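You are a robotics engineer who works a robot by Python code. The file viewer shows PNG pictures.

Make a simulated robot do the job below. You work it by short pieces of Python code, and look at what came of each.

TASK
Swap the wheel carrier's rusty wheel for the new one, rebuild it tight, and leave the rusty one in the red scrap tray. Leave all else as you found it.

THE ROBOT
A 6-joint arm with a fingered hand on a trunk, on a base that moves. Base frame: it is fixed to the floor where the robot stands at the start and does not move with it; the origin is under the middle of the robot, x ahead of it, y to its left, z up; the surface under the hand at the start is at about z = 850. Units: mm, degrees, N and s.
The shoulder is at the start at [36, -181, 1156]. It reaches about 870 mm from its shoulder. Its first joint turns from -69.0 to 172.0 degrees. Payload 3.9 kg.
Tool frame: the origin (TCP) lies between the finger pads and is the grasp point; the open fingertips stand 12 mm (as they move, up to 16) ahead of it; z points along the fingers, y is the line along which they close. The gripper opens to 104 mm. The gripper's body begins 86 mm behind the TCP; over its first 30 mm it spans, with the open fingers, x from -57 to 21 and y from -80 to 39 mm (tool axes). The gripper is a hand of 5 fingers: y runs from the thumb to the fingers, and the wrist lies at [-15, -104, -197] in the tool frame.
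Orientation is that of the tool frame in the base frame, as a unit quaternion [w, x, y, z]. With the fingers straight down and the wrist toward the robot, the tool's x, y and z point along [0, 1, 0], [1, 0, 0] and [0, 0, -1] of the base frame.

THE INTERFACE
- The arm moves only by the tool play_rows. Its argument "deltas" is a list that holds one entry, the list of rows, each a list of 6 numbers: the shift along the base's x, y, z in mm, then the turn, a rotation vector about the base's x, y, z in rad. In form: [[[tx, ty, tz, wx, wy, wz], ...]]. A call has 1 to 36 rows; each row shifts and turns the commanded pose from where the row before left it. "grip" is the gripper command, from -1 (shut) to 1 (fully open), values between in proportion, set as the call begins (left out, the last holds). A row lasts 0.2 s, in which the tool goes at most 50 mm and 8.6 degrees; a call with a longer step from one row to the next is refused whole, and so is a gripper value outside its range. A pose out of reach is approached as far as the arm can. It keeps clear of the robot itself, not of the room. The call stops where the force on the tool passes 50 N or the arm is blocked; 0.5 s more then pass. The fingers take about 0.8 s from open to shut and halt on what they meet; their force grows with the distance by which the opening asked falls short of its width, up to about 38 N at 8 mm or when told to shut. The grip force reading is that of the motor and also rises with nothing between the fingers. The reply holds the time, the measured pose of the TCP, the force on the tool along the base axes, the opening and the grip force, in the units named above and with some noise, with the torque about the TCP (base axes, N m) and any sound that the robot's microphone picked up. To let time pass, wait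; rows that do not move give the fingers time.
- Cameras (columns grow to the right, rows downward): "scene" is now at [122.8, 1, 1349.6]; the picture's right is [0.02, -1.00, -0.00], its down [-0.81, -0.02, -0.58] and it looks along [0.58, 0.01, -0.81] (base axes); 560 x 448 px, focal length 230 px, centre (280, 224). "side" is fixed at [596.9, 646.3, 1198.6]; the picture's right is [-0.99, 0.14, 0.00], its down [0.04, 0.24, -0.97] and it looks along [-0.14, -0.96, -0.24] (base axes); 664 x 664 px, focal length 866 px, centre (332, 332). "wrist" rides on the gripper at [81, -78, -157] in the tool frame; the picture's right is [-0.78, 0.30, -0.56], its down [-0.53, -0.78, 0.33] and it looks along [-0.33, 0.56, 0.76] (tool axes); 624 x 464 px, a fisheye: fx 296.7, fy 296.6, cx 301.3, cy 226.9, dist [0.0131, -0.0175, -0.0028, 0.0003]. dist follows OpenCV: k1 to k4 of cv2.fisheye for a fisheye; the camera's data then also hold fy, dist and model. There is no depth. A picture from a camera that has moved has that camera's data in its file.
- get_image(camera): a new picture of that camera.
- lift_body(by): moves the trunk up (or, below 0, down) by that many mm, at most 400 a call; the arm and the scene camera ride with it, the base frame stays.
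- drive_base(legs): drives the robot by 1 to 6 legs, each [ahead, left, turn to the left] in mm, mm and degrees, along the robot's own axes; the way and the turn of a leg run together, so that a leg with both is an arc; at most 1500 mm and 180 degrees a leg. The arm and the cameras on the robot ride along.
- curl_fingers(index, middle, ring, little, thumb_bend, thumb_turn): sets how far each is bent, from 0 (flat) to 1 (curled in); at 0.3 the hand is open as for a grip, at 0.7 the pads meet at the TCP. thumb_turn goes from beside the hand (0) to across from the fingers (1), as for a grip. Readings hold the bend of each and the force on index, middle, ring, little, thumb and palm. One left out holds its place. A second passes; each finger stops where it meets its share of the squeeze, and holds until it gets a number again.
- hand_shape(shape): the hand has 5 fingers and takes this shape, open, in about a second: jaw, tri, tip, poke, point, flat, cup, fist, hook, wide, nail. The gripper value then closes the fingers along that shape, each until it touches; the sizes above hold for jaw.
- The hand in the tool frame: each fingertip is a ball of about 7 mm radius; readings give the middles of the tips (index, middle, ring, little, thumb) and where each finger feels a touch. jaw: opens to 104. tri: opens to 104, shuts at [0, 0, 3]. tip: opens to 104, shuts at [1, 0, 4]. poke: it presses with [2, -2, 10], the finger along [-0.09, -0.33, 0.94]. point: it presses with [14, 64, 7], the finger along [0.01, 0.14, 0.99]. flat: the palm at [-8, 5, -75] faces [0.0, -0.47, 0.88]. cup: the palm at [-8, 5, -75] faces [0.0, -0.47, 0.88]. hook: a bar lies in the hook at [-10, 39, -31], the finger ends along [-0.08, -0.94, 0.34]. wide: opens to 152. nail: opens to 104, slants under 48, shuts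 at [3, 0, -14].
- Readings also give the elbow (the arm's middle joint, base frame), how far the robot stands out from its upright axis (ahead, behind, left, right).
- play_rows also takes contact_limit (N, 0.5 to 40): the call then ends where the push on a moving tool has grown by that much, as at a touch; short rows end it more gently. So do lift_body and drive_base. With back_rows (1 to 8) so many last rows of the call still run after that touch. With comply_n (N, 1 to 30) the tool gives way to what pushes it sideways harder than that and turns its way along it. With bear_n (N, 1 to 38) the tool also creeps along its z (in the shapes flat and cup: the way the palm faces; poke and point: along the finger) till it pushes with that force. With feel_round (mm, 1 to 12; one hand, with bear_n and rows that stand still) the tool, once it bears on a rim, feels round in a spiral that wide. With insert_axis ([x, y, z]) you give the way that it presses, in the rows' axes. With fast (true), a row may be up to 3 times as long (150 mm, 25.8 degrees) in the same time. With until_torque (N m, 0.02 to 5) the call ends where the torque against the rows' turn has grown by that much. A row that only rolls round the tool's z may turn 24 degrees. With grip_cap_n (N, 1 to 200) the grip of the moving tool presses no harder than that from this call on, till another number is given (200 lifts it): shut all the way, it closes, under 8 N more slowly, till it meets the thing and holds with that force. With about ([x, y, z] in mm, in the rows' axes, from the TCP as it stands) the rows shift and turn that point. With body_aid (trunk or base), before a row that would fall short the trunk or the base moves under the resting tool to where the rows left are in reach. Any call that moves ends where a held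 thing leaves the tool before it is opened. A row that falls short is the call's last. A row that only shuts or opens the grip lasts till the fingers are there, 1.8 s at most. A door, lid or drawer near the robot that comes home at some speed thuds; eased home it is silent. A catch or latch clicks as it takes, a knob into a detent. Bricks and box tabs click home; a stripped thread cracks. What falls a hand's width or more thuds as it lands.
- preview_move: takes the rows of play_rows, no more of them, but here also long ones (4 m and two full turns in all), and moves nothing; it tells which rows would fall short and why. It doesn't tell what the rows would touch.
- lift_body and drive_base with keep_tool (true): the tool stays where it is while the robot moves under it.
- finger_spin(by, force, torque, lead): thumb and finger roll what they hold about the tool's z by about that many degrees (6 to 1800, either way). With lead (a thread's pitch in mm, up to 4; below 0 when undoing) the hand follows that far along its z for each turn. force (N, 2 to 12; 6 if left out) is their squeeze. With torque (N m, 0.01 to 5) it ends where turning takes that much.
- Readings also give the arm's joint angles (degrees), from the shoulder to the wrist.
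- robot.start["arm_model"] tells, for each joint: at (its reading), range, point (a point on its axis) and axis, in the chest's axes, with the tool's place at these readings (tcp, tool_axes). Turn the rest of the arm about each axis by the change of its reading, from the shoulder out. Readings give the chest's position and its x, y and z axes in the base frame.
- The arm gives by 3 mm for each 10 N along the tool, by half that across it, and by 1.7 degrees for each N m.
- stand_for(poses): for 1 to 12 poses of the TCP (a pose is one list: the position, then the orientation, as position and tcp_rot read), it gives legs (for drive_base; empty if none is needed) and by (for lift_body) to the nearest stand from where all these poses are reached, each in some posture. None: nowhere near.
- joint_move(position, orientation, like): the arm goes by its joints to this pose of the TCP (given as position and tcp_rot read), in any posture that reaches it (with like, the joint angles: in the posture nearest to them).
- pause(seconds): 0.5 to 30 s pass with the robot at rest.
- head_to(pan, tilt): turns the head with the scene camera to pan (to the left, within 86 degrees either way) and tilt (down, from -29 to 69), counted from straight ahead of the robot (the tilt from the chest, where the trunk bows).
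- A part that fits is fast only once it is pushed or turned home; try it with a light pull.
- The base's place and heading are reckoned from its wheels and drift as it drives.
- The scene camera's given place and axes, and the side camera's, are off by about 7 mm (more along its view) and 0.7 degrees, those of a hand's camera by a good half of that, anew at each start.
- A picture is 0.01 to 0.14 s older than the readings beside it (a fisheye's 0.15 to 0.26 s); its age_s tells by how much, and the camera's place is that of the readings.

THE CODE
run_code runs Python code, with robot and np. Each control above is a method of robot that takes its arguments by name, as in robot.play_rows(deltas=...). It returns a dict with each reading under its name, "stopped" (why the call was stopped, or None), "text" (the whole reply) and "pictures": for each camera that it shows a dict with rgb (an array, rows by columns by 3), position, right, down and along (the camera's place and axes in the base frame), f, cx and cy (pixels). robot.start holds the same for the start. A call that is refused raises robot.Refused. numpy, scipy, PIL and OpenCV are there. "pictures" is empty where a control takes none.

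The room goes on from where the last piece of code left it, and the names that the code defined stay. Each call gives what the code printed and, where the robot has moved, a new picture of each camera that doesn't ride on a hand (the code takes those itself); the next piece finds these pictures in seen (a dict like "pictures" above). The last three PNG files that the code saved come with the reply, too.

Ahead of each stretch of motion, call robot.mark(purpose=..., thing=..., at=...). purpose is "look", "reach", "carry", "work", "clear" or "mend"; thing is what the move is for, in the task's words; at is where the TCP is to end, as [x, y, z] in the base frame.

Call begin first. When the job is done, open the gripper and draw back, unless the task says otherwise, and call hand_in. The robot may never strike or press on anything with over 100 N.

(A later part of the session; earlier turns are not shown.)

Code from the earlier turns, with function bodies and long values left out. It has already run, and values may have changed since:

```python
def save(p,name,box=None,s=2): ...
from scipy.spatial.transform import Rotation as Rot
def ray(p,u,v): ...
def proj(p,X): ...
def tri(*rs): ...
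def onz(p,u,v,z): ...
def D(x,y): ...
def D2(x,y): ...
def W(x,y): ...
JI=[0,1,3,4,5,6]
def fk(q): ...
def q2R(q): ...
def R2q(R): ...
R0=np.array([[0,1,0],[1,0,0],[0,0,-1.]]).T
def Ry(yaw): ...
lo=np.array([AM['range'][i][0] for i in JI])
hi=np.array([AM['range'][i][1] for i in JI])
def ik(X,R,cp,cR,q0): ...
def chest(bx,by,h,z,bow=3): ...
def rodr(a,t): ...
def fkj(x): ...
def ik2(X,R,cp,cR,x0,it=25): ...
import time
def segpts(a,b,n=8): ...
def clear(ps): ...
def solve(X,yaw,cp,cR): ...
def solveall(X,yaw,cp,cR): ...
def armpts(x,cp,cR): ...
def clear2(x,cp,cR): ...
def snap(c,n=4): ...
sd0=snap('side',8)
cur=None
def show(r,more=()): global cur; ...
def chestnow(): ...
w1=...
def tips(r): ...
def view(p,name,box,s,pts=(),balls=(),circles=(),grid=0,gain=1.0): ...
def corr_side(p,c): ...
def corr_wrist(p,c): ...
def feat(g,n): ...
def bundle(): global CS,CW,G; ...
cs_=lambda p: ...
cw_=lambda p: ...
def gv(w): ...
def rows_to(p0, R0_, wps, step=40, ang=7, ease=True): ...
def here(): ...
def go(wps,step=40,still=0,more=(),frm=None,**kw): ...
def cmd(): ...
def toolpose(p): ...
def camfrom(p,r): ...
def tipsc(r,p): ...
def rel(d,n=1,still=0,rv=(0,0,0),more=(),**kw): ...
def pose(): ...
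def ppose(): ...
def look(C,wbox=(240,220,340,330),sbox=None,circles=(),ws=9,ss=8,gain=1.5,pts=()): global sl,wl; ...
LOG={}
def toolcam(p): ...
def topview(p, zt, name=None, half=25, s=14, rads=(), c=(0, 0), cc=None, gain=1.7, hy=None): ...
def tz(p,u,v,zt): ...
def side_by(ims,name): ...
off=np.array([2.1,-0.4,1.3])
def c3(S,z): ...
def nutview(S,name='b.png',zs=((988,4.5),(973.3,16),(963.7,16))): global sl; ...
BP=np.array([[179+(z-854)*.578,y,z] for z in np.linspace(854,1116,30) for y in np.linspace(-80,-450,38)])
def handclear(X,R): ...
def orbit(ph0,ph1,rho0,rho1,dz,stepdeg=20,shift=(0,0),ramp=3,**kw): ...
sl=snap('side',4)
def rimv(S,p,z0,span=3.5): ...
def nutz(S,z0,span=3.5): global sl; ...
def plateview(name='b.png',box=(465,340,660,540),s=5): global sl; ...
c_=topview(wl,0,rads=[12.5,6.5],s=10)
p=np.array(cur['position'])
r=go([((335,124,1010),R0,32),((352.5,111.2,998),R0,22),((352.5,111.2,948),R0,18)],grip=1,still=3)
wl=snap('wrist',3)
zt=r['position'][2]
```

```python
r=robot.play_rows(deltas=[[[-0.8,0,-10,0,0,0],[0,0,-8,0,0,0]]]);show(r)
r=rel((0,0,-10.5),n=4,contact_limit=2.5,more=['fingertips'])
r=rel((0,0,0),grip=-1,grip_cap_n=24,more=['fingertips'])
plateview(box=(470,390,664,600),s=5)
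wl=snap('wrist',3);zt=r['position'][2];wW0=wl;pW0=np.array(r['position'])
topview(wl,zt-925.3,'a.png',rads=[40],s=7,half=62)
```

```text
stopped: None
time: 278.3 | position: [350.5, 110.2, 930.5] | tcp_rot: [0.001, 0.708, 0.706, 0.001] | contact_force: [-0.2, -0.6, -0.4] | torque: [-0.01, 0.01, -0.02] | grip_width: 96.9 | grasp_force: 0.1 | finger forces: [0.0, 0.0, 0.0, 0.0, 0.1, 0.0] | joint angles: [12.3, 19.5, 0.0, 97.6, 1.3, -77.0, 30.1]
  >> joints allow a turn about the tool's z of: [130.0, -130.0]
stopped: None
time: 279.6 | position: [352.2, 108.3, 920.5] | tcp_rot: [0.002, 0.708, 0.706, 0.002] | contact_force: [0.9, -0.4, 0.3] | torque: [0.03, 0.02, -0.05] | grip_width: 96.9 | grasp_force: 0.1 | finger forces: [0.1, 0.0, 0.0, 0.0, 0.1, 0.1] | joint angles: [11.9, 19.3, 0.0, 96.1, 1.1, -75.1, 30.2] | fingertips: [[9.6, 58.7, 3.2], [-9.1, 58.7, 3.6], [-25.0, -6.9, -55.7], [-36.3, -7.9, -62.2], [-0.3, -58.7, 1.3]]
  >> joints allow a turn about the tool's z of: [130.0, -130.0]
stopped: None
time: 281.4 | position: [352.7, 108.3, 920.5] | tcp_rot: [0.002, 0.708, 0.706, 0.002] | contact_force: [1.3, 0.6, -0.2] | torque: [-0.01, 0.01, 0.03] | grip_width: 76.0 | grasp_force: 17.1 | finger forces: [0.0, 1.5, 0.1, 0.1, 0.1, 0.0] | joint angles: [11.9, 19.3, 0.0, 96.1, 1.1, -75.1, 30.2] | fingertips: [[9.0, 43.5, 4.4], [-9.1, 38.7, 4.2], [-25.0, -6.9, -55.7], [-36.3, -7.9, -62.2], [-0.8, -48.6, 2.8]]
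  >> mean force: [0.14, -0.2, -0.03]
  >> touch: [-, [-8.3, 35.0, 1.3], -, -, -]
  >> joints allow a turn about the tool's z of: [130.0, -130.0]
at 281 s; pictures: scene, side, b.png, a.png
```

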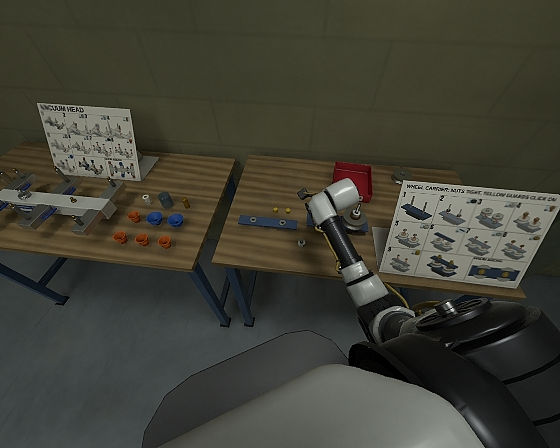

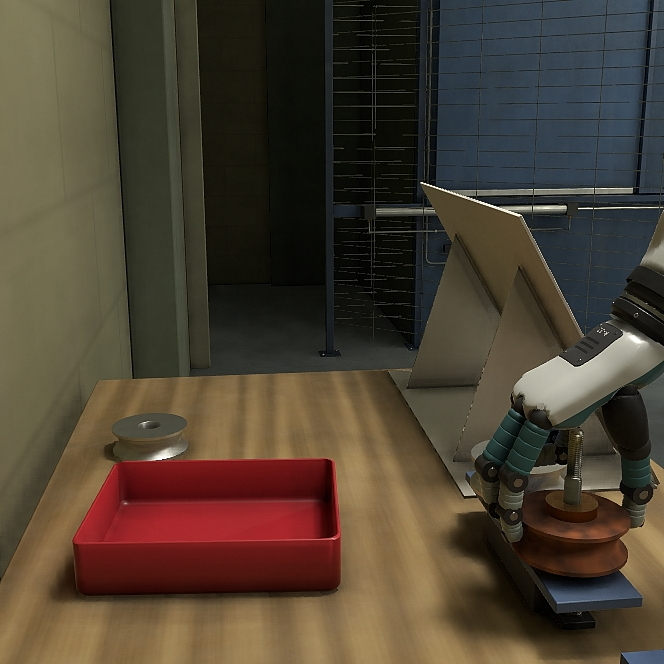

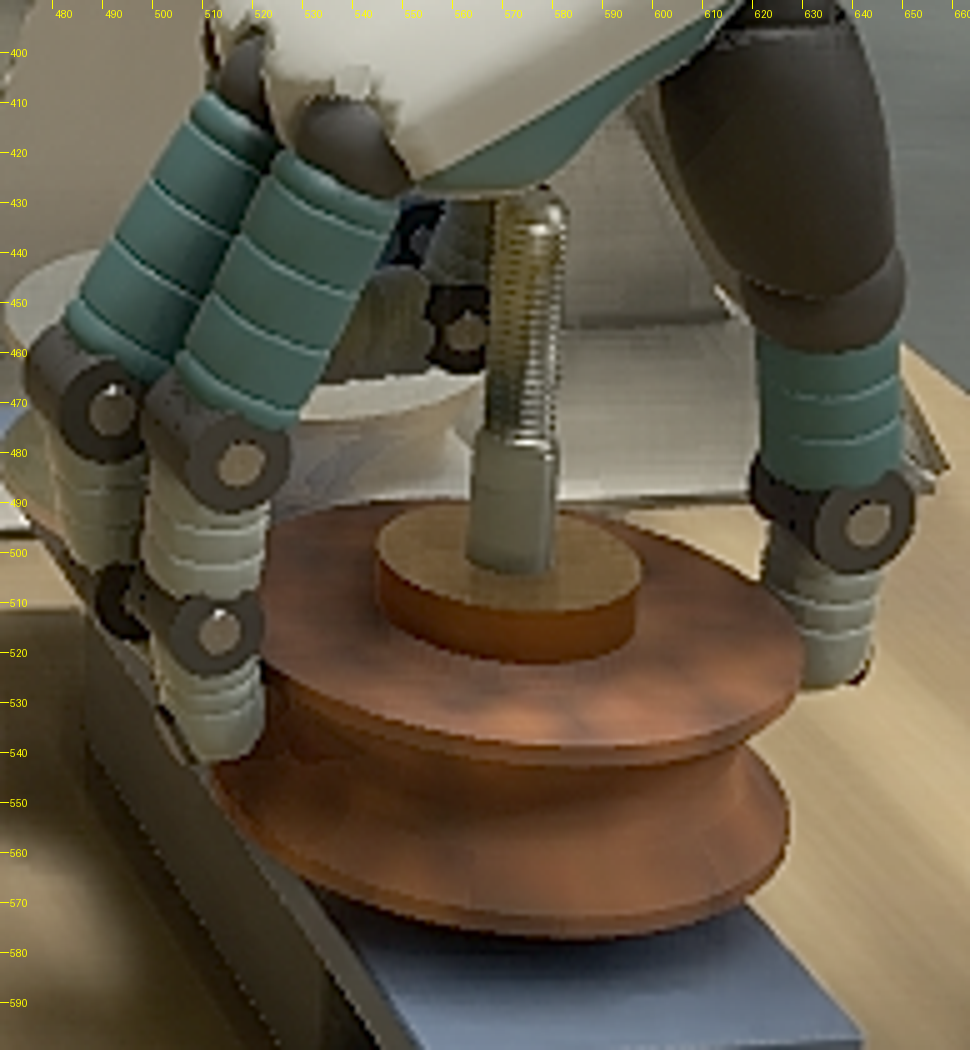

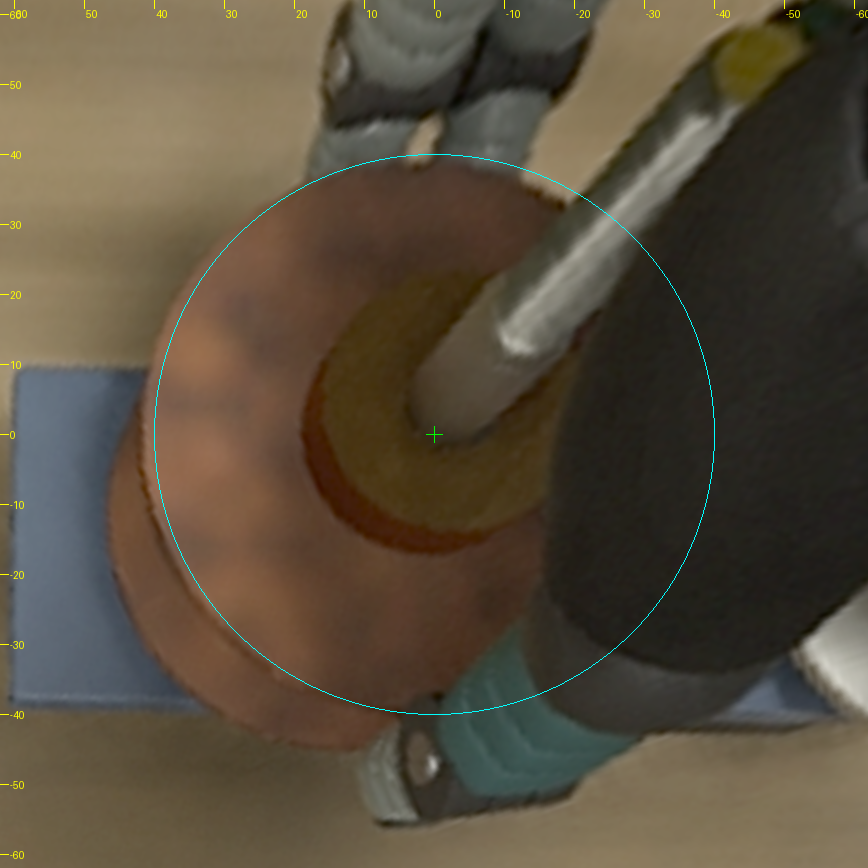

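```python
r=robot.play_rows(deltas=[[[0,1.2,0,0,0,0]]+[[0.]*6]*5],grip=-1,grip_cap_n=24);show(r,['fingertips'])
plateview(box=(470,390,664,600),s=5)
```

```text
stopped: None
time: 282.9 | position: [353.2, 109.9, 918.0] | tcp_rot: [0.001, 0.708, 0.706, 0.001] | contact_force: [-0.2, -1.7, 0.3] | torque: [0.0, -0.03, 0.05] | grip_width: 66.2 | grasp_force: 23.6 | finger forces: [12.1, 10.7, 0.0, 0.0, 24.1, 0.0] | joint angles: [11.9, 19.0, 0.0, 96.0, 0.9, -75.0, 30.1] | fingertips: [[8.9, 39.9, 3.6], [-9.2, 36.9, 4.0], [-24.8, -5.2, -65.3], [-37.3, -5.8, -70.3], [0.6, -42.6, 2.4]]
  >> mean force: [-0.1, -1.93, -0.02]
  >> touch: [[7.8, 37.2, -3.4], [-7.7, 33.5, 1.2], -, -, [1.6, -38.6, -3.3]]
  >> joints allow a turn about the tool's z of: [130.0, -130.0]
at 283 s; pictures: scene, side, b.png
```

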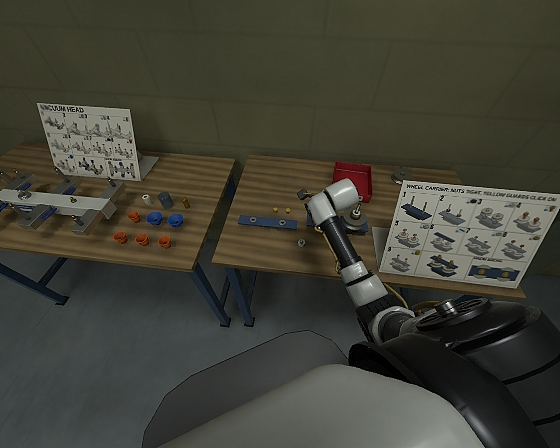

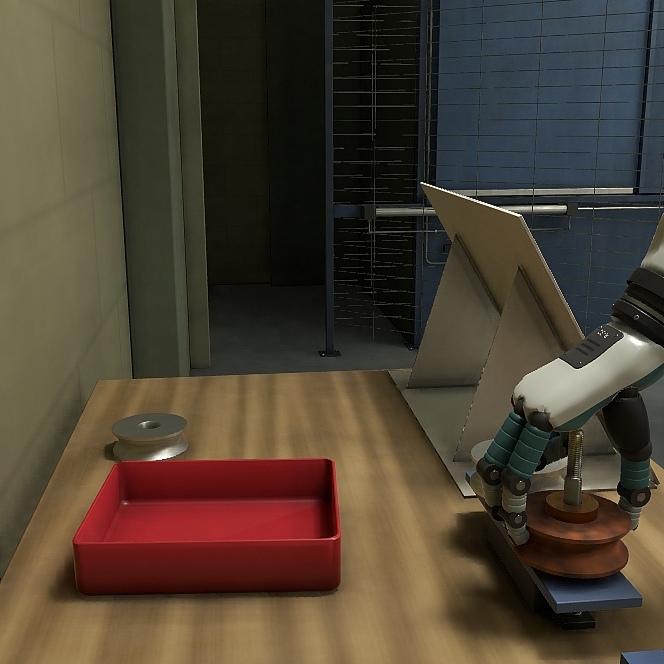

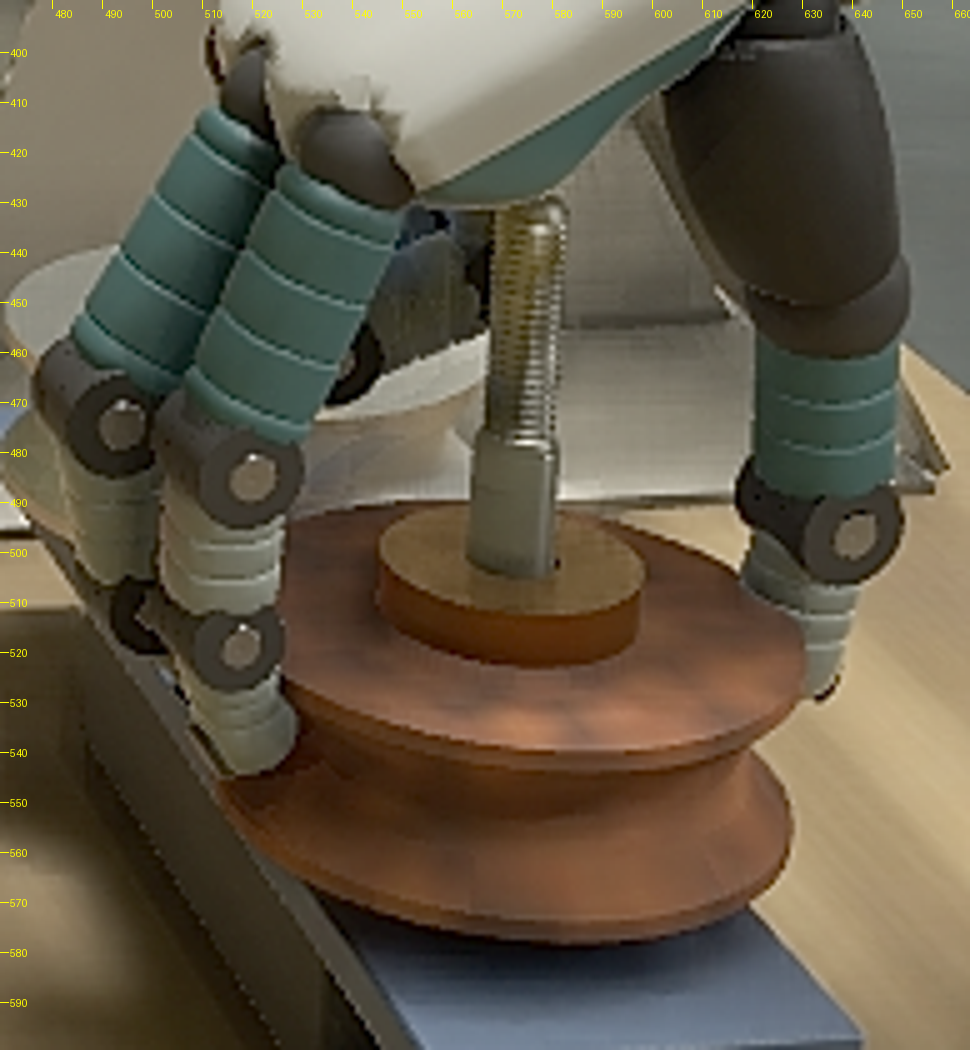

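```python
robot.mark(purpose='carry',thing='rusty wheel',at=[600,-10,875])
pW0=np.array(cur['position'])
r=robot.play_rows(deltas=[[[0,-0.5,2,0,0,0]]+[[0,0,4,0,0,0]]*7+[[0.]*6]*3],contact_limit=18);show(r,['fingertips'])
plateview(box=(470,390,664,600),s=5)
```

```text
stopped: None
time: 285.2 | position: [353.6, 109.1, 951.4] | tcp_rot: [0.002, 0.708, 0.706, 0.001] | contact_force: [-0.4, -1.6, -9.9] | torque: [-0.04, 0.01, -0.01] | grip_width: 66.0 | grasp_force: 23.5 | finger forces: [13.1, 11.1, 0.0, 0.1, 24.8, 0.0] | joint angles: [13.4, 20.3, 0.0, 99.9, 2.1, -80.3, 29.9] | fingertips: [[8.9, 39.9, 3.6], [-9.2, 36.9, 4.0], [-24.8, -5.2, -65.3], [-37.3, -5.8, -70.3], [0.6, -42.6, 2.4]]
  >> mean force: [-0.34, -1.24, -9.75]
  >> touch: [[9.1, 38.0, -3.1], [-8.8, 34.1, 1.7], -, -, [0.6, -39.7, -3.1]]
  >> joints allow a turn about the tool's z of: [100.0, -140.0]
at 285 s; pictures: scene, side, b.png
```

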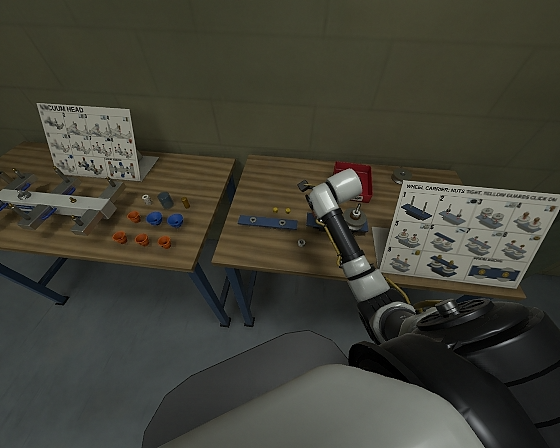

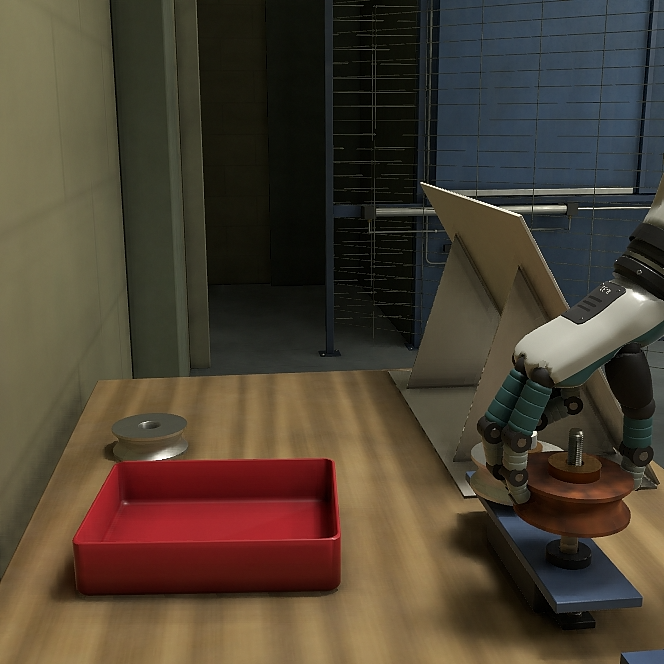

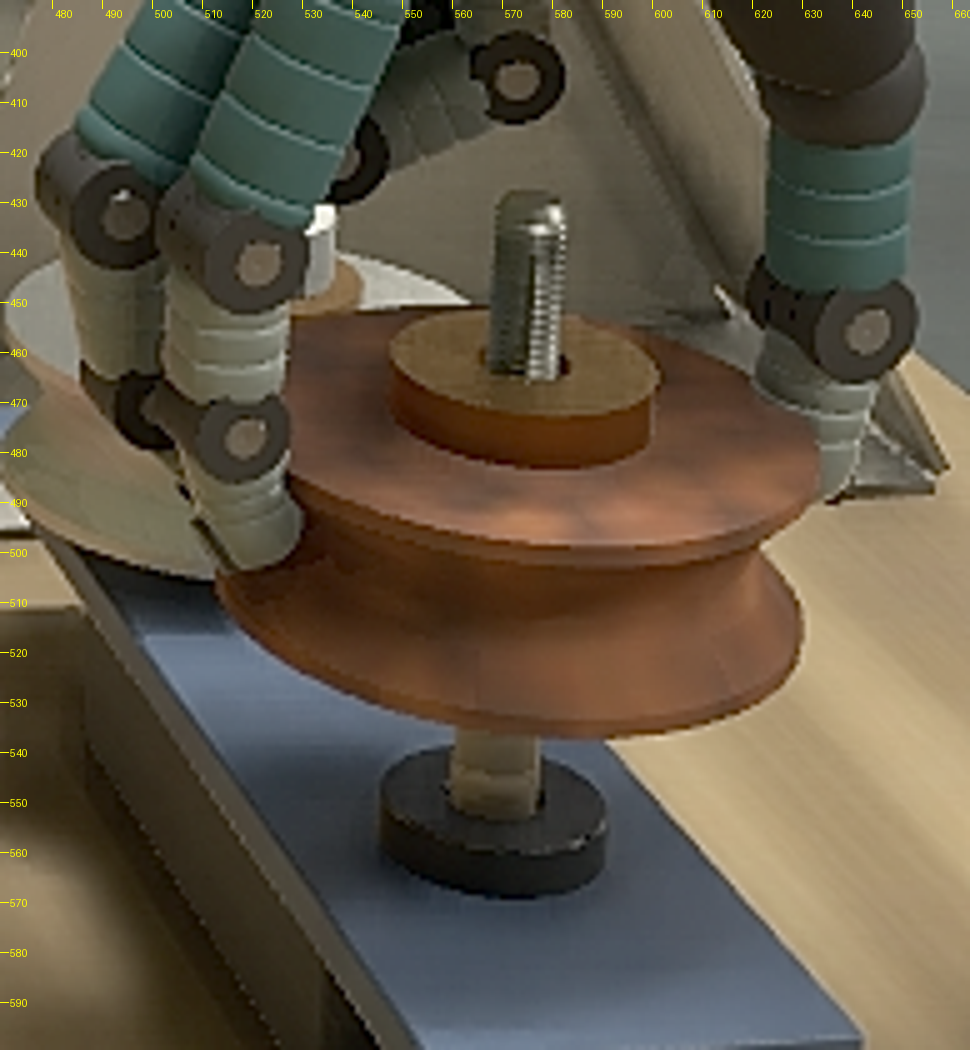

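```python
r=robot.play_rows(deltas=[[[-0.3,0,6,0,0,0]]+[[0,0,10,0,0,0]]*5+[[0,0,8,0,0,0]]+[[0.]*6]*2]);show(r,['fingertips','chest position','chest axes','robot x, y, heading'])
plateview(box=(470,300,664,600),s=3.5);wl=snap('wrist',4);REFW=dict(s=sl,w=wl,pos=np.array(r['position']),sc=snap('scene',4))
topview(wl,-15,'a.png',rads=[17.7,6.3],s=9,half=50)
# tray and new wheel from the corrected cameras
sdc=cs_(sd0)
print('new wheel top',onz(sdc,60+358/4-.5,380+179/4-.5,879)-off)
for uv in [(1115,635),(58,652),(1095,318),(228,332)]: print('tray rim',[onz(sdc,60+uv[0]/4-.5,380+uv[1]/4-.5,z)-off for z in (892,897)])
print('tray NL corner',tri(ray(cw_(w1),279.5,233),ray(sdc,60+1118/4-.5,380+632/4-.5)),'FL',tri(ray(cw_(w1),333,154),ray(sdc,60+55/4-.5,380+650/4-.5)))
```

```text
stopped: None
time: 287.7 | position: [351.9, 111.1, 1015.6] | tcp_rot: [0.001, 0.708, 0.706, 0.001] | contact_force: [0.2, -0.3, -9.4] | torque: [-0.02, -0.03, 0.01] | grip_width: 66.5 | grasp_force: 23.3 | finger forces: [12.7, 11.1, 0.0, 0.0, 23.0, 0.1] | joint angles: [17.9, 22.7, 0.0, 106.4, 4.9, -91.0, 29.6] | fingertips: [[8.9, 39.9, 3.6], [-9.2, 36.9, 4.0], [-25.8, -5.3, -65.9], [-37.3, -5.8, -70.3], [0.6, -42.6, 2.4]] | chest position: [-291.7, 197.7, 1335.3] | chest axes: [[0.88, 0.475, -0.0031], [-0.475, 0.88, 0.0037], [0.0045, -0.0018, 1.0]] | robot x, y, heading: [-269.6, 215.2, 28.3]
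  >> mean force: [-0.3, 0.08, -9.23]
  >> touch: [[7.9, 38.6, -3.5], [-8.0, 34.3, 1.6], -, -, [0.9, -39.8, -3.3]]
  >> joints allow a turn about the tool's z of: [70.0, -110.0]
new wheel top [ 668.6 -253.5  877.7]
tray rim [array([509.8,  58.2, 890.7]), array([511.2,  67.8, 895.7])]
tray rim [array([704.7,  35.9, 890.7]), array([703. ,  45.9, 895.7])]
tray rim [array([491.5, -95.9, 890.7]), array([493.2, -83.8, 895.7])]
tray rim [array([ 688.7, -117.2,  890.7]), array([ 687.2, -104.7,  895.7])]
tray NL corner (array([506. ,  71. , 891.7]), [9.6, 9.6]) FL (array([706. ,  40.9, 894.4]), [0.8, 0.8])
at 288 s; pictures: scene, side, b.png, a.png
```

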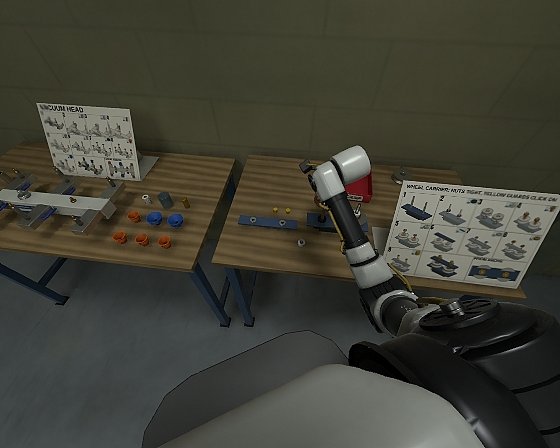

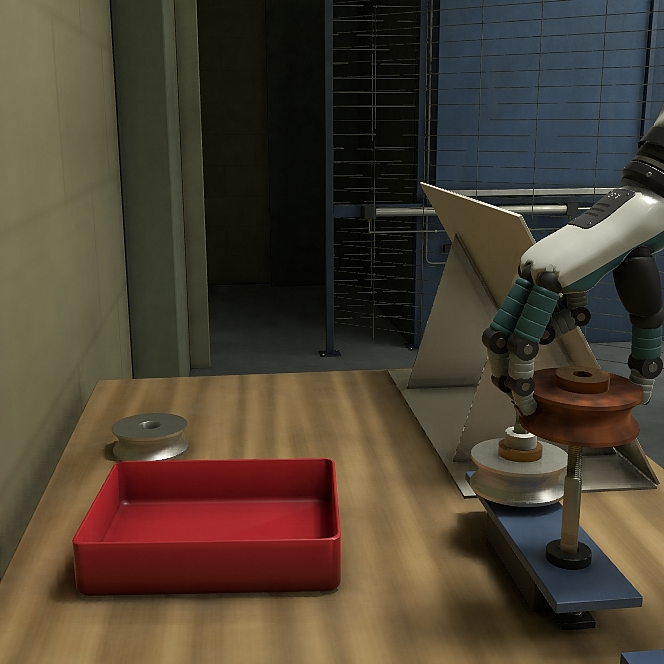

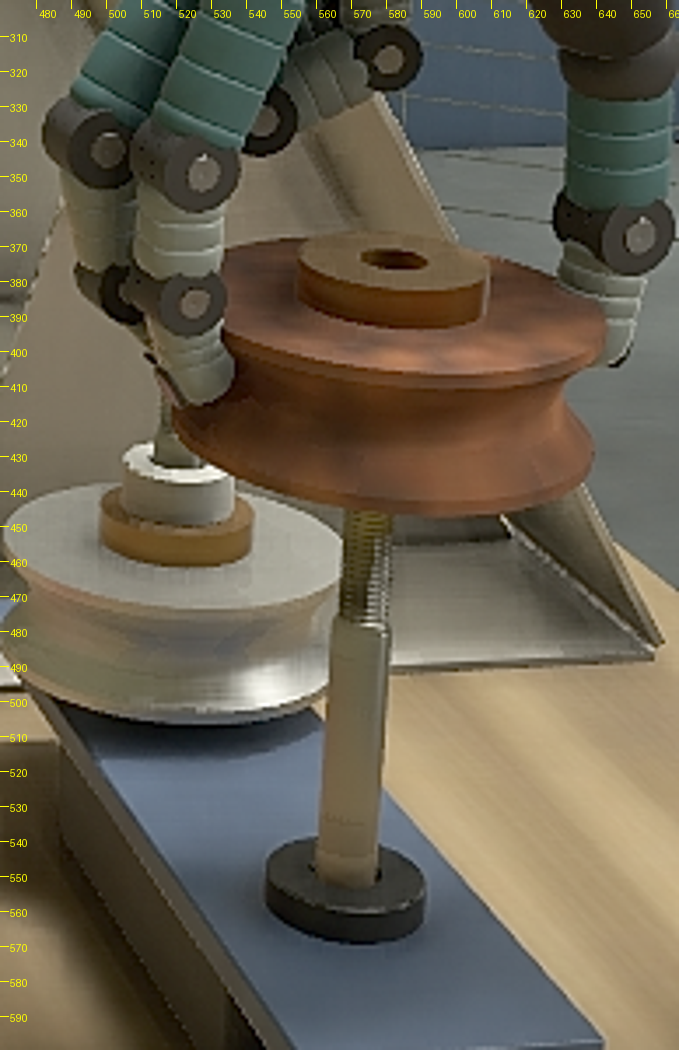

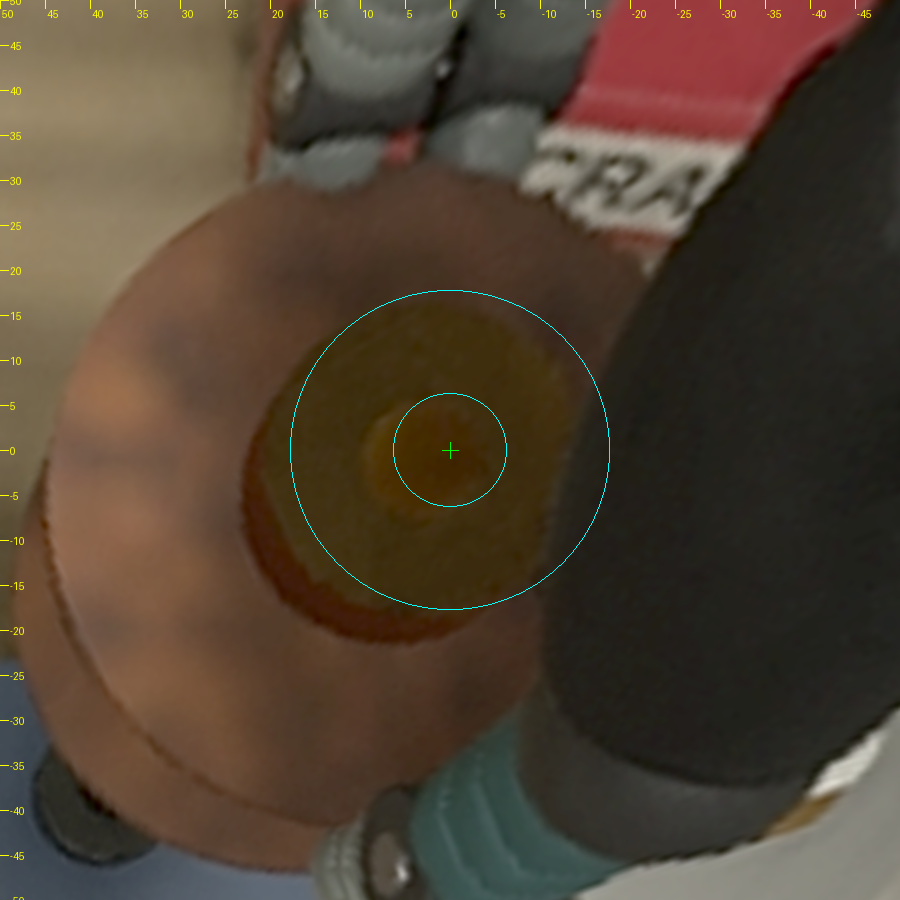

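```python
def chest2(bx,by,h,z=1335):
    Rz=Rot.from_euler('z',h,degrees=True).as_matrix()
    return np.array([bx,by,z])+Rz@np.array([-27.7,-5,0]),Rz
NW=np.array([668.6,-253.5]);TR=np.array([599,-22.])
seeds=[[-40,75,70,30,-30,90],[-30,80,70,60,-40,40],[-20,70,50,90,-25,0],[10,50,90,20,-70,50]]
t0=time.time();res=[]
for bx in (-40,-10,20):
  for by in (0,60,120,180,240):
    for h in (40,48,56,64,72):
        cp,cR=chest2(bx,by,h)
        for yw in (-45,-30,-15,0,15):
            for o in solveall((NW[0],NW[1],872),yw,cp,cR):
                x=o[1]
                if o[0]<6 or x[4]>-20: continue
                c=clear2(x,cp,cR)
                if c>25: res.append((round(c),round(o[0]),bx,by,h,yw,x.round().tolist()))
res.sort(reverse=True)
for r_ in res[:40]:print(r_)
print(time.time()-t0)
```

```text
(86, 7, -40, 0, 56, -45, [-59.0, 86.0, 83.0, 41.0, -46.0, 134.0])
(83, 9, -10, 180, 48, 15, [-41.0, 77.0, 43.0, 155.0, -26.0, -57.0])
(76, 12, -40, 0, 56, -45, [-54.0, 82.0, 83.0, 39.0, -50.0, 129.0])
(71, 12, 20, 240, 48, 15, [-31.0, 72.0, 25.0, 152.0, -41.0, -68.0])
(64, 8, -10, 240, 56, 0, [-37.0, 69.0, 18.0, 156.0, -34.0, -54.0])
(60, 28, -10, 240, 48, 0, [-33.0, 73.0, 34.0, 136.0, -26.0, -38.0])
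(51, 16, -10, 0, 48, -15, [-50.0, 78.0, 87.0, 20.0, -35.0, 109.0])
(49, 34, 20, 240, 40, 15, [-16.0, 71.0, 36.0, 125.0, -38.0, -54.0])
(48, 25, -40, 240, 56, -15, [-35.0, 69.0, 27.0, 126.0, -22.0, -14.0])
(41, 26, -40, 180, 48, 15, [-11.0, 70.0, 28.0, 121.0, -38.0, -51.0])
(41, 16, -10, 240, 48, -45, [-50.0, 73.0, 58.0, 48.0, -28.0, 98.0])
(41, 14, 20, 120, 40, -15, [-52.0, 79.0, 79.0, 19.0, -22.0, 105.0])
(38, 17, 20, 180, 40, -30, [-49.0, 77.0, 74.0, 29.0, -28.0, 103.0])
(37, 17, -40, 240, 56, -45, [-49.0, 69.0, 46.0, 62.0, -24.0, 85.0])
(36, 47, -10, 180, 40, 15, [-19.0, 71.0, 51.0, 108.0, -29.0, -31.0])
(34, 28, -10, 60, 48, -45, [-38.0, 71.0, 83.0, 31.0, -56.0, 113.0])
(29, 23, 20, 60, 40, 0, [-43.0, 74.0, 84.0, 23.0, -22.0, 81.0])
(29, 21, 20, 240, 40, -30, [-45.0, 73.0, 64.0, 40.0, -22.0, 86.0])
(28, 33, 20, 0, 48, -45, [-33.0, 66.0, 93.0, 24.0, -69.0, 115.0])
16.725425720214844
at 288 s; pictures: none, as the robot has not moved
```

```python
def sens(x):
    p,Rr,ps,As=fkj(x);J=np.vstack([np.cross(As,p-ps).T,As.T]);Ji=np.linalg.inv(J)
    return np.degrees(np.linalg.norm(Ji[:,:3],axis=1).max())
def rate(cp,cR,yw,x0):
    c=999;s=0;m=99;x=x0
    for X in [(0,0,872),(15,-15,872),(-15,-15,872),(0,0,915),(0,0,950)]:
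        x,e,ps=ik2(np.array(X)+[NW[0],NW[1],0],Ry(yw),cp,cR,x,30)
        if e>1: return None
        c=min(c,clear2(x,cp,cR));s=max(s,sens(x));m=min(m,(x-lo).min(),(hi-x).min())
    return round(c),round(float(s),2),round(m)
t0=time.time();res=[];seeds=[[-40,75,70,30,-30,90],[-20,70,50,90,-25,0],[20,50,40,40,-40,10]]
for z in (1345,):
 for bx in (-40,-10,20):
  for by in (0,60,120,180,240,300):
    for h in (25,33,40,48,56,64):
        cp,cR=chest2(bx,by,h,z)
        for yw in (-60,-45,-30,-15,0,15):
            for o in solveall((NW[0],NW[1],872),yw,cp,cR):
                if o[0]<6 or clear2(o[1],cp,cR)<15: continue
                q=rate(cp,cR,yw,o[1])
                if q and q[0]>15: res.append((q,z,bx,by,h,yw,o[1].round().tolist()))
res.sort(key=lambda r:r[0][1])
for r_ in res[:30]:print(r_)
print(time.time()-t0, 'sens at stud',sens(np.array(cur['joint angles'])[JI]))
```

```text
21.36258578300476 sens at stud 0.2557933474037369
at 288 s; pictures: none, as the robot has not moved
```

```python
def chest3(bx,by,h,z):
    f=(1335-z)/177.;Rz=Rot.from_euler('z',h,degrees=True).as_matrix()
    return np.array([bx,by,z])+Rz@np.array([-27.7+26*f,-5,0]),Rz@Rot.from_euler('y',0.2+5.6*max(f,0),degrees=True).as_matrix()
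BPs=BP[(BP[:,2]>1000)]
def clear3(x,cp,cR):
    return np.linalg.norm(armpts(x,cp,cR)[:,None]-BPs[None],axis=2).min()-55
def rate(v,x0):
    cp,cR=chest3(*v[:4]);c=999;s=0;m=99;x=x0;xs=[]
    for X in [(0,0,872),(0,0,935)]:
        x,e,ps=ik2(np.array(X)+[NW[0],NW[1],0],Ry(v[4]),cp,cR,x,25)
        if e>1: return None
        c=min(c,clear3(x,cp,cR));s=max(s,sens(x));m=min(m,(x-lo).min(),(hi-x).min());xs.append(x)
    return min(c/40,0.8/s,m/10),round(c),round(float(s),2),round(m),xs[0]
rng=np.random.default_rng(0);t0=time.time();pool=[]
VL=np.array([-60,-100,0,1200,-90]);VH=np.array([20,420,85,1348,30])
while time.time()-t0<35:
    v=VL+(VH-VL)*rng.random(5);x0=seeds[rng.integers(3)];q=rate(v,x0)
    if q: pool.append((q,v))
pool.sort(key=lambda a:-a[0][0]);pool=pool[:14]
while time.time()-t0<70:
    i=rng.integers(len(pool));q,v=pool[i];v2=np.clip(v+(VH-VL)*.03*rng.standard_normal(5),VL,VH);q2=rate(v2,q[4])
    if q2 and q2[0]>q[0]: pool[i]=(q2,v2)
pool.sort(key=lambda a:-a[0][0])
for q,v in pool: print(round(q[0],2),q[1:4],v.round(),q[4].round())
scn=REFW['sc'];o,d=ray(scn,300,331);Rz=Rot.from_euler('z',-28.3,degrees=True).as_matrix()
print([(Rz@(o+d*(z-o[2])/d[2]-[-269.6,215.2,0])).round() for z in (900,1000,1100,1200)])
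```

```text
2.08 (85, 0.38, 21) [  18.  -98.   34. 1200.  -36.] [-45. 125. 112.  51. -53. 140.]
2.07 (87, 0.39, 21) [ -17.  -79.   37. 1200.  -39.] [-45. 121. 105.  55. -52. 134.]
2.07 (86, 0.38, 21) [  -3.  -93.   34. 1200.  -26.] [-45. 122. 108.  45. -47. 131.]
2.07 (85, 0.38, 21) [  15.   16.   28. 1200.  -47.] [-45. 122. 105.  55. -52. 135.]
2.06 (86, 0.39, 21) [  11.   40.   29. 1200.  -57.] [-45. 121. 102.  62. -55. 137.]
2.04 (87, 0.39, 20) [  -3.  -15.   33. 1201.  -51.] [-46. 122. 103.  60. -55. 137.]
2.04 (84, 0.39, 20) [ -32.  -80.   39. 1202.  -42.] [-46. 120. 102.  58. -53. 134.]
2.03 (85, 0.39, 21) [   9.   22.   31. 1200.  -60.] [-45. 121. 102.  65. -58. 140.]
2.03 (84, 0.39, 20) [   7.  -15.   36. 1200.  -69.] [-46. 123. 102.  74. -62. 147.]
2.01 (82, 0.39, 20) [ -15.  -83.   44. 1200.  -73.] [-46. 123.  99.  82. -65. 150.]
2.0 (82, 0.39, 20) [ -48.  -74.   41. 1200.  -49.] [-46. 120.  97.  65. -55. 134.]
1.98 (85, 0.4, 20) [ -14.   43.   33. 1200.  -64.] [-46. 119.  95.  70. -57. 136.]
1.93 (81, 0.4, 19) [ -25.    3.   39. 1200.  -75.] [-47. 120.  93.  80. -62. 142.]
1.89 (90, 0.42, 19) [  12.  -51.   38. 1214.  -63.] [-47. 122. 105.  69. -61. 149.]
[array([ 206., -146.,  900.]), array([ 184., -129., 1000.]), array([ 163., -112., 1100.]), array([ 141.,  -95., 1200.])]
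at 288 s; pictures: none, as the robot has not moved
```

```python
up=[-45,122,100,55,-52,130]
def rate2(v,x0=None,full=False):
    cp,cR=chest3(*v[:4]);c=999;s=0;m=99;x=np.array(up if x0 is None else x0,float);xs=[]
    for X,yw in [((NW[0],NW[1],872),v[4]),((NW[0],NW[1],950),v[4]),((TR[0],TR[1]-5,960),v[5]),((TR[0],TR[1]-5,875),v[5])]:
        x,e,ps=ik2(np.array(X),Ry(yw),cp,cR,x,30)
        if e>1 or x[1]<92: return None
        c=min(c,clear3(x,cp,cR));s=max(s,sens(x));m=min(m,(x-lo).min(),(hi-x).min());xs.append(x)
    return min(c/40,0.8/s,m/8),round(c),round(float(s),2),round(m),xs[0],xs[3]
for zl,zh in ((1335,1335.1),(1200,1335)):
    t0=time.time();pool=[]
    VL=np.array([-100,-150,20,zl,-80,-30]);VH=np.array([0,300,95,zh,30,20])
    while time.time()-t0<18:
        v=VL+(VH-VL)*rng.random(6);q=rate2(v)
        if q: pool.append((q,v))
    pool.sort(key=lambda a:-a[0][0]);pool=pool[:6]
    while pool and time.time()-t0<38:
        i=rng.integers(len(pool));q,v=pool[i];v2=np.clip(v+(VH-VL)*.03*rng.standard_normal(6),VL,VH);q2=rate2(v2,q[4])
        if q2 and q2[0]>q[0]: pool[i]=(q2,v2)
    pool.sort(key=lambda a:-a[0][0]);print(zl,zh)
    for q,v in pool: print(round(q[0],2),q[1:4],v.round(),q[4].round(),q[5].round())
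```

```text
1335 1335.1
1200 1335
1.99 (80, 0.4, 16) [ -21.  -89.   42. 1205.  -67.   19.] [-48. 126.  99.  79. -60. 148.] [-48. 131. 113.  20. -33. 131.]
1.92 (77, 0.4, 16) [  -1.  -56.   40. 1211.  -71.   13.] [-49. 125. 100.  79. -61. 151.] [-49. 131. 118.  20. -39. 135.]
1.84 (75, 0.4, 15) [ -34.  -95.   45. 1219.  -66.   10.] [-51. 123.  95.  78. -59. 147.] [-51. 131. 111.  26. -38. 137.]
1.67 (67, 0.48, 15) [  -8.   20.   31. 1213.  -42.   10.] [-46. 115. 100.  51. -49. 128.] [-50. 132. 114.  17. -34. 135.]
1.63 (65, 0.49, 13) [ -48.  -41.   40. 1224.  -46.    6.] [-50. 116.  95.  59. -51. 132.] [-53. 132. 108.  26. -35. 138.]
1.46 (59, 0.55, 12) [ -57.  -75.   50. 1226.  -76.  -24.] [-53. 117.  86.  86. -62. 145.] [-53. 135. 110.  55. -49. 151.]
at 288 s; pictures: none, as the robot has not moved
```

```python
seeds=[[-40,70,70,30,-30,90],[-20,70,50,90,-25,0],[20,50,40,40,-40,10],[40,30,30,10,-50,20],[0,60,60,40,-50,60]]
def rate(v,x0):
    cp,cR=chest3(*v[:4]);c=999;s=0;m=99;x=x0;xs=[]
    for X in [(0,0,872),(0,0,915)]:
        x,e,ps=ik2(np.array(X)+[NW[0],NW[1],0],Ry(v[4]),cp,cR,x,25)
        if e>1 or x[1]>86: return None
        c=min(c,clear3(x,cp,cR));s=max(s,sens(x));m=min(m,(x-lo).min(),(hi-x).min());xs.append(x)
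    return min(c/35,1.0/s,m/8),round(c),round(float(s),2),round(m),xs[0]
t0=time.time();pool=[]
VL=np.array([-60,-50,-10,1150,-100]);VH=np.array([30,450,100,1348,30])
while time.time()-t0<35:
    v=VL+(VH-VL)*rng.random(5);x0=seeds[rng.integers(5)];q=rate(v,x0)
    if q: pool.append((q,v))
pool.sort(key=lambda a:-a[0][0]);pool=pool[:14]
while time.time()-t0<80:
    i=rng.integers(len(pool));q,v=pool[i];v2=np.clip(v+(VH-VL)*.03*rng.standard_normal(5),VL,VH);q2=rate(v2,q[4])
    if q2 and q2[0]>q[0]: pool[i]=(q2,v2)
pool.sort(key=lambda a:-a[0][0])
for q,v in pool: print(round(q[0],2),q[1:4],v.round(),q[4].round())
```

```text
1.32 (49, 0.76, 30) [  27.  336.   15. 1150.  -77.] [ 55.  45.  41.  -4. -80.  61.]
1.23 (45, 0.81, 29) [  13.  326.   20. 1150.  -80.] [ 53.  49.  40.  -3. -81.  65.]
1.19 (42, 0.84, 34) [  10.  334.   17. 1150.  -72.] [ 56.  47.  39.  -2. -76.  56.]
1.11 (39, 0.9, 31) [  -5.  310.   20. 1150.  -77.] [ 57.  47.  37.  -5. -79.  63.]
0.9 (32, 1.11, 40) [ -19.  133.   41. 1348.   30.] [ -5.  66.  43. 108. -42. -53.]
0.87 (30, 1.09, 42) [ -12.  137.   40. 1348.   30.] [ -6.  66.  46. 107. -41. -51.]
0.86 (30, 1.13, 40) [  -6.  169.   39. 1346.   25.] [ -4.  66.  42. 107. -41. -51.]
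0.79 (27, 1.25, 28) [ -45.  270.   28. 1150.  -80.] [ 58.  51.  30.  -6. -78.  68.]
0.77 (30, 1.29, 26) [  -8.   30.   56. 1348.  -94.] [-15.  60.  67.  40. -89. 135.]
0.76 (27, 1.22, 32) [ -24.   99.   57. 1348. -100.] [ -9.  60.  48.  40. -83. 126.]
0.71 (29, 1.41, 34) [  14.  246.   48. 1346.  -93.] [ -6.  60.  36.  35. -68. 106.]
0.67 (24, 1.48, 31) [ -33.  118.   56. 1348.  -89.] [-14.  61.  50.  40. -76. 119.]
0.6 (21, 1.65, 28) [ -51.  115.   57. 1348.  -82.] [-15.  62.  48.  40. -70. 113.]
0.25 (9, 2.99, 19) [   1.  336.   25. 1254.  -58.] [ 46.  51.  21.   9. -51.  47.]
at 288 s; pictures: none, as the robot has not moved
```

```python
def rate(v,x0):
    cp,cR=chest3(*v[:4]);c=999;s=0;m=99;x=x0;xs=[]
    for X in [(0,0,870),(0,0,925)]:
        x,e,ps=ik2(np.array(X)+[NW[0],NW[1],0],Ry(v[4]),cp,cR,x,25)
        if e>1 or x[1]>86: return None
        c=min(c,clear3(x,cp,cR));s=max(s,sens(x));m=min(m,(x-lo).min(),(hi-x).min());xs.append(x)
    return min(c/40,1.2/s,m/8),round(c),round(float(s),2),round(m),xs[0]
seeds=[[-5,66,45,107,-41,-51],[0,60,45,110,-60,-80],[10,55,45,100,-70,-90]]
t0=time.time();pool=[]
VL=np.array([-60,-150,0,1347,15]);VH=np.array([40,350,70,1348,110])
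while time.time()-t0<20:
    v=VL+(VH-VL)*rng.random(5);x0=seeds[rng.integers(3)];q=rate(v,x0)
    if q: pool.append((q,v))
pool.sort(key=lambda a:-a[0][0]);pool=pool[:12]
while time.time()-t0<60:
    i=rng.integers(len(pool));q,v=pool[i];v2=np.clip(v+(VH-VL)*.03*rng.standard_normal(5),VL,VH);q2=rate(v2,q[4])
    if q2 and q2[0]>q[0]: pool[i]=(q2,v2)
pool.sort(key=lambda a:-a[0][0])
for q,v in pool: print(round(q[0],2),q[1:4],v.round(),q[4].round())
```

```text
1.73 (69, 0.68, 43) [  40. -150.   53. 1348.  110.] [ -4.  63.  65. 105. -72. -92.]
1.72 (69, 0.7, 42) [  38. -141.   53. 1347.  110.] [ -4.  63.  63. 106. -73. -93.]
1.68 (67, 0.71, 41) [  22. -150.   55. 1347.  110.] [ -2.  63.  58. 106. -74. -95.]
1.67 (68, 0.72, 42) [  26. -150.   54. 1347.  110.] [ -3.  63.  60. 106. -73. -94.]
1.65 (66, 0.73, 39) [  15. -142.   56. 1348.  110.] [  0.  63.  54. 106. -76. -98.]
1.54 (62, 0.77, 41) [  -1. -144.   56. 1347.  104.] [  1.  63.  50. 106. -74. -95.]
1.42 (57, 0.82, 40) [ -20. -150.   57. 1348.   93.] [  0.  63.  50. 108. -67. -87.]
1.12 (45, 1.05, 32) [  19.   85.   41. 1348.   62.] [  1.  65.  41. 111. -62. -83.]
1.06 (42, 1.1, 31) [ -31.    3.   49. 1347.   64.] [  1.  65.  40. 111. -59. -79.]
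1.04 (42, 1.15, 31) [  18.  119.   39. 1348.   50.] [ -1.  65.  41. 112. -55. -75.]
1.02 (41, 1.16, 31) [  40.  157.   36. 1347.   46.] [ -2.  65.  43. 112. -54. -73.]
1.0 (41, 1.2, 30) [  15.  130.   39. 1348.   46.] [ -1.  65.  41. 112. -53. -71.]
at 288 s; pictures: none, as the robot has not moved
```

```python
def trace(cp,cR,wps,x,n=3):
    out=[];pX,pY=None,None
    for X,yw in wps:
        X=np.array(X,float)
        for s in ([1.] if pX is None else np.linspace(0,1,n+1)[1:]):
            Xi=X if pX is None else pX+(X-pX)*s;yi=yw if pX is None else pY+(yw-pY)*s
            x,e,ps=ik2(Xi,Ry(yi),cp,cR,x,25)
            if e>1: return None
            out.append((Xi,yi,x,clear3(x,cp,cR),sens(x),min((x-lo).min(),(hi-x).min()),ps[2]))
        pX,pY=X,yw
    return out
def rate(v,x0):
    cp,cR=chest3(v[0],v[1],v[2],1347)
    o=trace(cp,cR,[((NW[0],NW[1],870),v[3]),((NW[0],NW[1],945),v[3]),((TR[0]+v[5],TR[1],950),v[4]),((TR[0]+v[5],TR[1],873),v[4])],x0,2)
    if o is None or max(a[2][1] for a in o)>86: return None
    c=min(a[3] for a in o);s=max(a[4] for a in o);m=min(a[5] for a in o)
    return min(c/40,1.3/s,m/8),round(c),round(float(s),2),round(m),o[0][2],o[-1][2]
t0=time.time();pool=[]
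VL=np.array([-60,-100,20,15,-20,-30]);VH=np.array([20,300,70,110,110,35])
while time.time()-t0<25:
    v=VL+(VH-VL)*rng.random(6);q=rate(v,seeds[rng.integers(3)])
    if q: pool.append((q,v))
pool.sort(key=lambda a:-a[0][0]);pool=pool[:8]
while time.time()-t0<80:
    i=rng.integers(len(pool));q,v=pool[i];v2=np.clip(v+(VH-VL)*.03*rng.standard_normal(6),VL,VH);q2=rate(v2,q[4])
    if q2 and q2[0]>q[0]: pool[i]=(q2,v2)
pool.sort(key=lambda a:-a[0][0])
for q,v in pool: print(round(q[0],2),q[1:4],v.round(),q[4].round(),q[5].round())
```

```text
0.29 (12, 2.8, 22) [-60. 138.  44.  15. 110.  -2.] [  6.  63.  31.  93. -38. -39.] [  35.   48.   30.   74.  -91. -110.]
0.21 (9, 1.61, 14) [ 16.  37.  47.  80. 110.  31.] [  1.  65.  36. 113. -71. -97.] [  9.  51.  70.  87. -80. -83.]
0.17 (7, 5.67, 20) [-32. -41.  44.  69. 110.  35.] [ 18.  56.  43.  90. -65. -75.] [  50.   31.   24.   57.  -85. -100.]
0.12 (5, 3.78, 20) [-17. -96.  43.  90. 110.  35.] [ 37.  47.  28.  74. -80. -96.] [ 47.  26.  34.  55. -84. -92.]
0.0 (0, 5.33, 19) [ -12. -100.   41.   91.  110.   32.] [ 41.  45.  26.  70. -81. -98.] [ 48.  23.  35.  52. -85. -92.]
-0.36 (-14, 20949.69, 20) [-18.  96.  42.  49.  85.   7.] [ 21.  61.  22.  97. -62. -81.] [  2.  54.  75.  88. -64. -65.]
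-0.47 (-19, 84891981303.71, 17) [-48. -40.  31.  53.  94.  13.] [ 49.  37.  21.  60. -61. -72.] [ 57.  18.  19.  48. -74. -90.]
-0.6 (-24, 56054120.64, 15) [-41. -49.  31.  59. 110. -13.] [ 49.  38.  21.  61. -64. -76.] [ 52.  16.  29.  47. -86. -97.]
at 288 s; pictures: none, as the robot has not moved
```

```python
STUD=np.array([[352,111,988.],[350,1,988],[350,1,950]])
OB=np.vstack([BPs,STUD])
def clear3(x,cp,cR):
    return np.linalg.norm(armpts(x,cp,cR)[:,None]-OB[None],axis=2).min()-55
cpA,cRA=chest3(-269.6,215.2,28.3,1335)
xA,_,_=ik2((352,111,1050),Ry(10),cpA,cRA,np.array(cur['joint angles'])[JI])
def tcp_of(x,cp,cR):
    p,Rr,_,_=fkj(x);R=cR@Rr;return cR@p+cp,np.degrees(np.arctan2(R[1,1],R[0,1]))
def plan(v,det=False):
    bx,by,h,yT,dx,Bx,By,yW,mx,my,mz,myaw,ty_=v;Z=1346
    cp,cR=chest3(bx,by,h,Z);c0=min(clear3(xA,*chest3(-269.6+(bx+269.6)*s,215.2+(by-215.2)*s,28.3+(h-28.3)*s,Z)) for s in (.4,.6,.8,1))
    X0,y0=tcp_of(xA,cp,cR);T_=np.array([TR[0]+dx,TR[1]-0.11*dx+ty_])
    o=trace(cp,cR,[(X0,y0),((mx,my,mz),myaw),((T_[0],T_[1],950),yT),((T_[0],T_[1],873),yT)],xA,3)
    if o is None: return None
    xh=o[-4][2];c1=min(clear3(xh,*chest3(bx+(Bx-bx)*s,by+(By-by)*s,h,Z)) for s in (.33,.66,1))
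    cp,cR=chest3(Bx,By,h,Z);X1,y1=tcp_of(xh,cp,cR)
    o2=trace(cp,cR,[(X1,y1),((NW[0],NW[1],935),yW),((NW[0],NW[1],870),yW)],xh,2)
    if o2 is None: return None
    A=o+o2;c=min([a[3] for a in A]+[c0,c1]);s=max(a[4] for a in A);m=min(a[5] for a in A)
    if det: return o,o2,c0,c1
    return min(c/45,1.1/s,m/8),round(c),round(float(s),2),round(m)
VL=np.array([-90,0,35,40,-20,-40,-200,40,500,0,950,20,-8]);VH=np.array([0,215,70,110,35,0,120,110,690,280,1100,110,8])
pool=[];t0=time.time()
base_v=np.array([-20,100,56,100,30,0,-135,104,610,140,1020,70,0.])
while time.time()-t0<20:
    v=np.clip(base_v+(VH-VL)*.1*rng.standard_normal(13),VL,VH);q=plan(v)
    if q: pool.append((q,v))
pool.sort(key=lambda a:-a[0][0]);pool=pool[:3];print([p_[0] for p_ in pool])
while time.time()-t0<100:
    i=rng.integers(len(pool));q,v=pool[i];v2=np.clip(v+(VH-VL)*.04*rng.standard_normal(13)*(rng.random(13)<.5),VL,VH);q2=plan(v2)
    if q2 and q2[0]>q[0]: pool[i]=(q2,v2)
pool.sort(key=lambda a:-a[0][0])
for q,v in pool: print(q,v.round())
print('leg feet',onz(scn,249,324,0),onz(scn,226,325,0))
```

```text
[(np.float64(-0.26986155836179193), -12, 1.72, 22), (np.float64(-0.41117530830215115), -19, 1.67, 22), (np.float64(-0.4424624993799027), -20, 4.2, 22)]
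(np.float64(1.062116408523131), 48, 1.04, 22) [ -13.  144.   52.  110.   33.    0.  -98.   99.  681.   76. 1018.  108.    2.]
(np.float64(1.0489489297599588), 47, 1.03, 22) [ -38.  106.   56.  108.   35.   -2. -190.  110.  671.   75. 1009.  110.   -3.]
(np.float64(0.7296351144873724), 33, 1.37, 18) [-33. 128.  54. 110.  33.  -2. -39.  93. 629.  97. 988. 110.   0.]
leg feet [231.8 465.3  -0. ] [209.7 609.7   0. ]
at 288 s; pictures: none, as the robot has not moved
```

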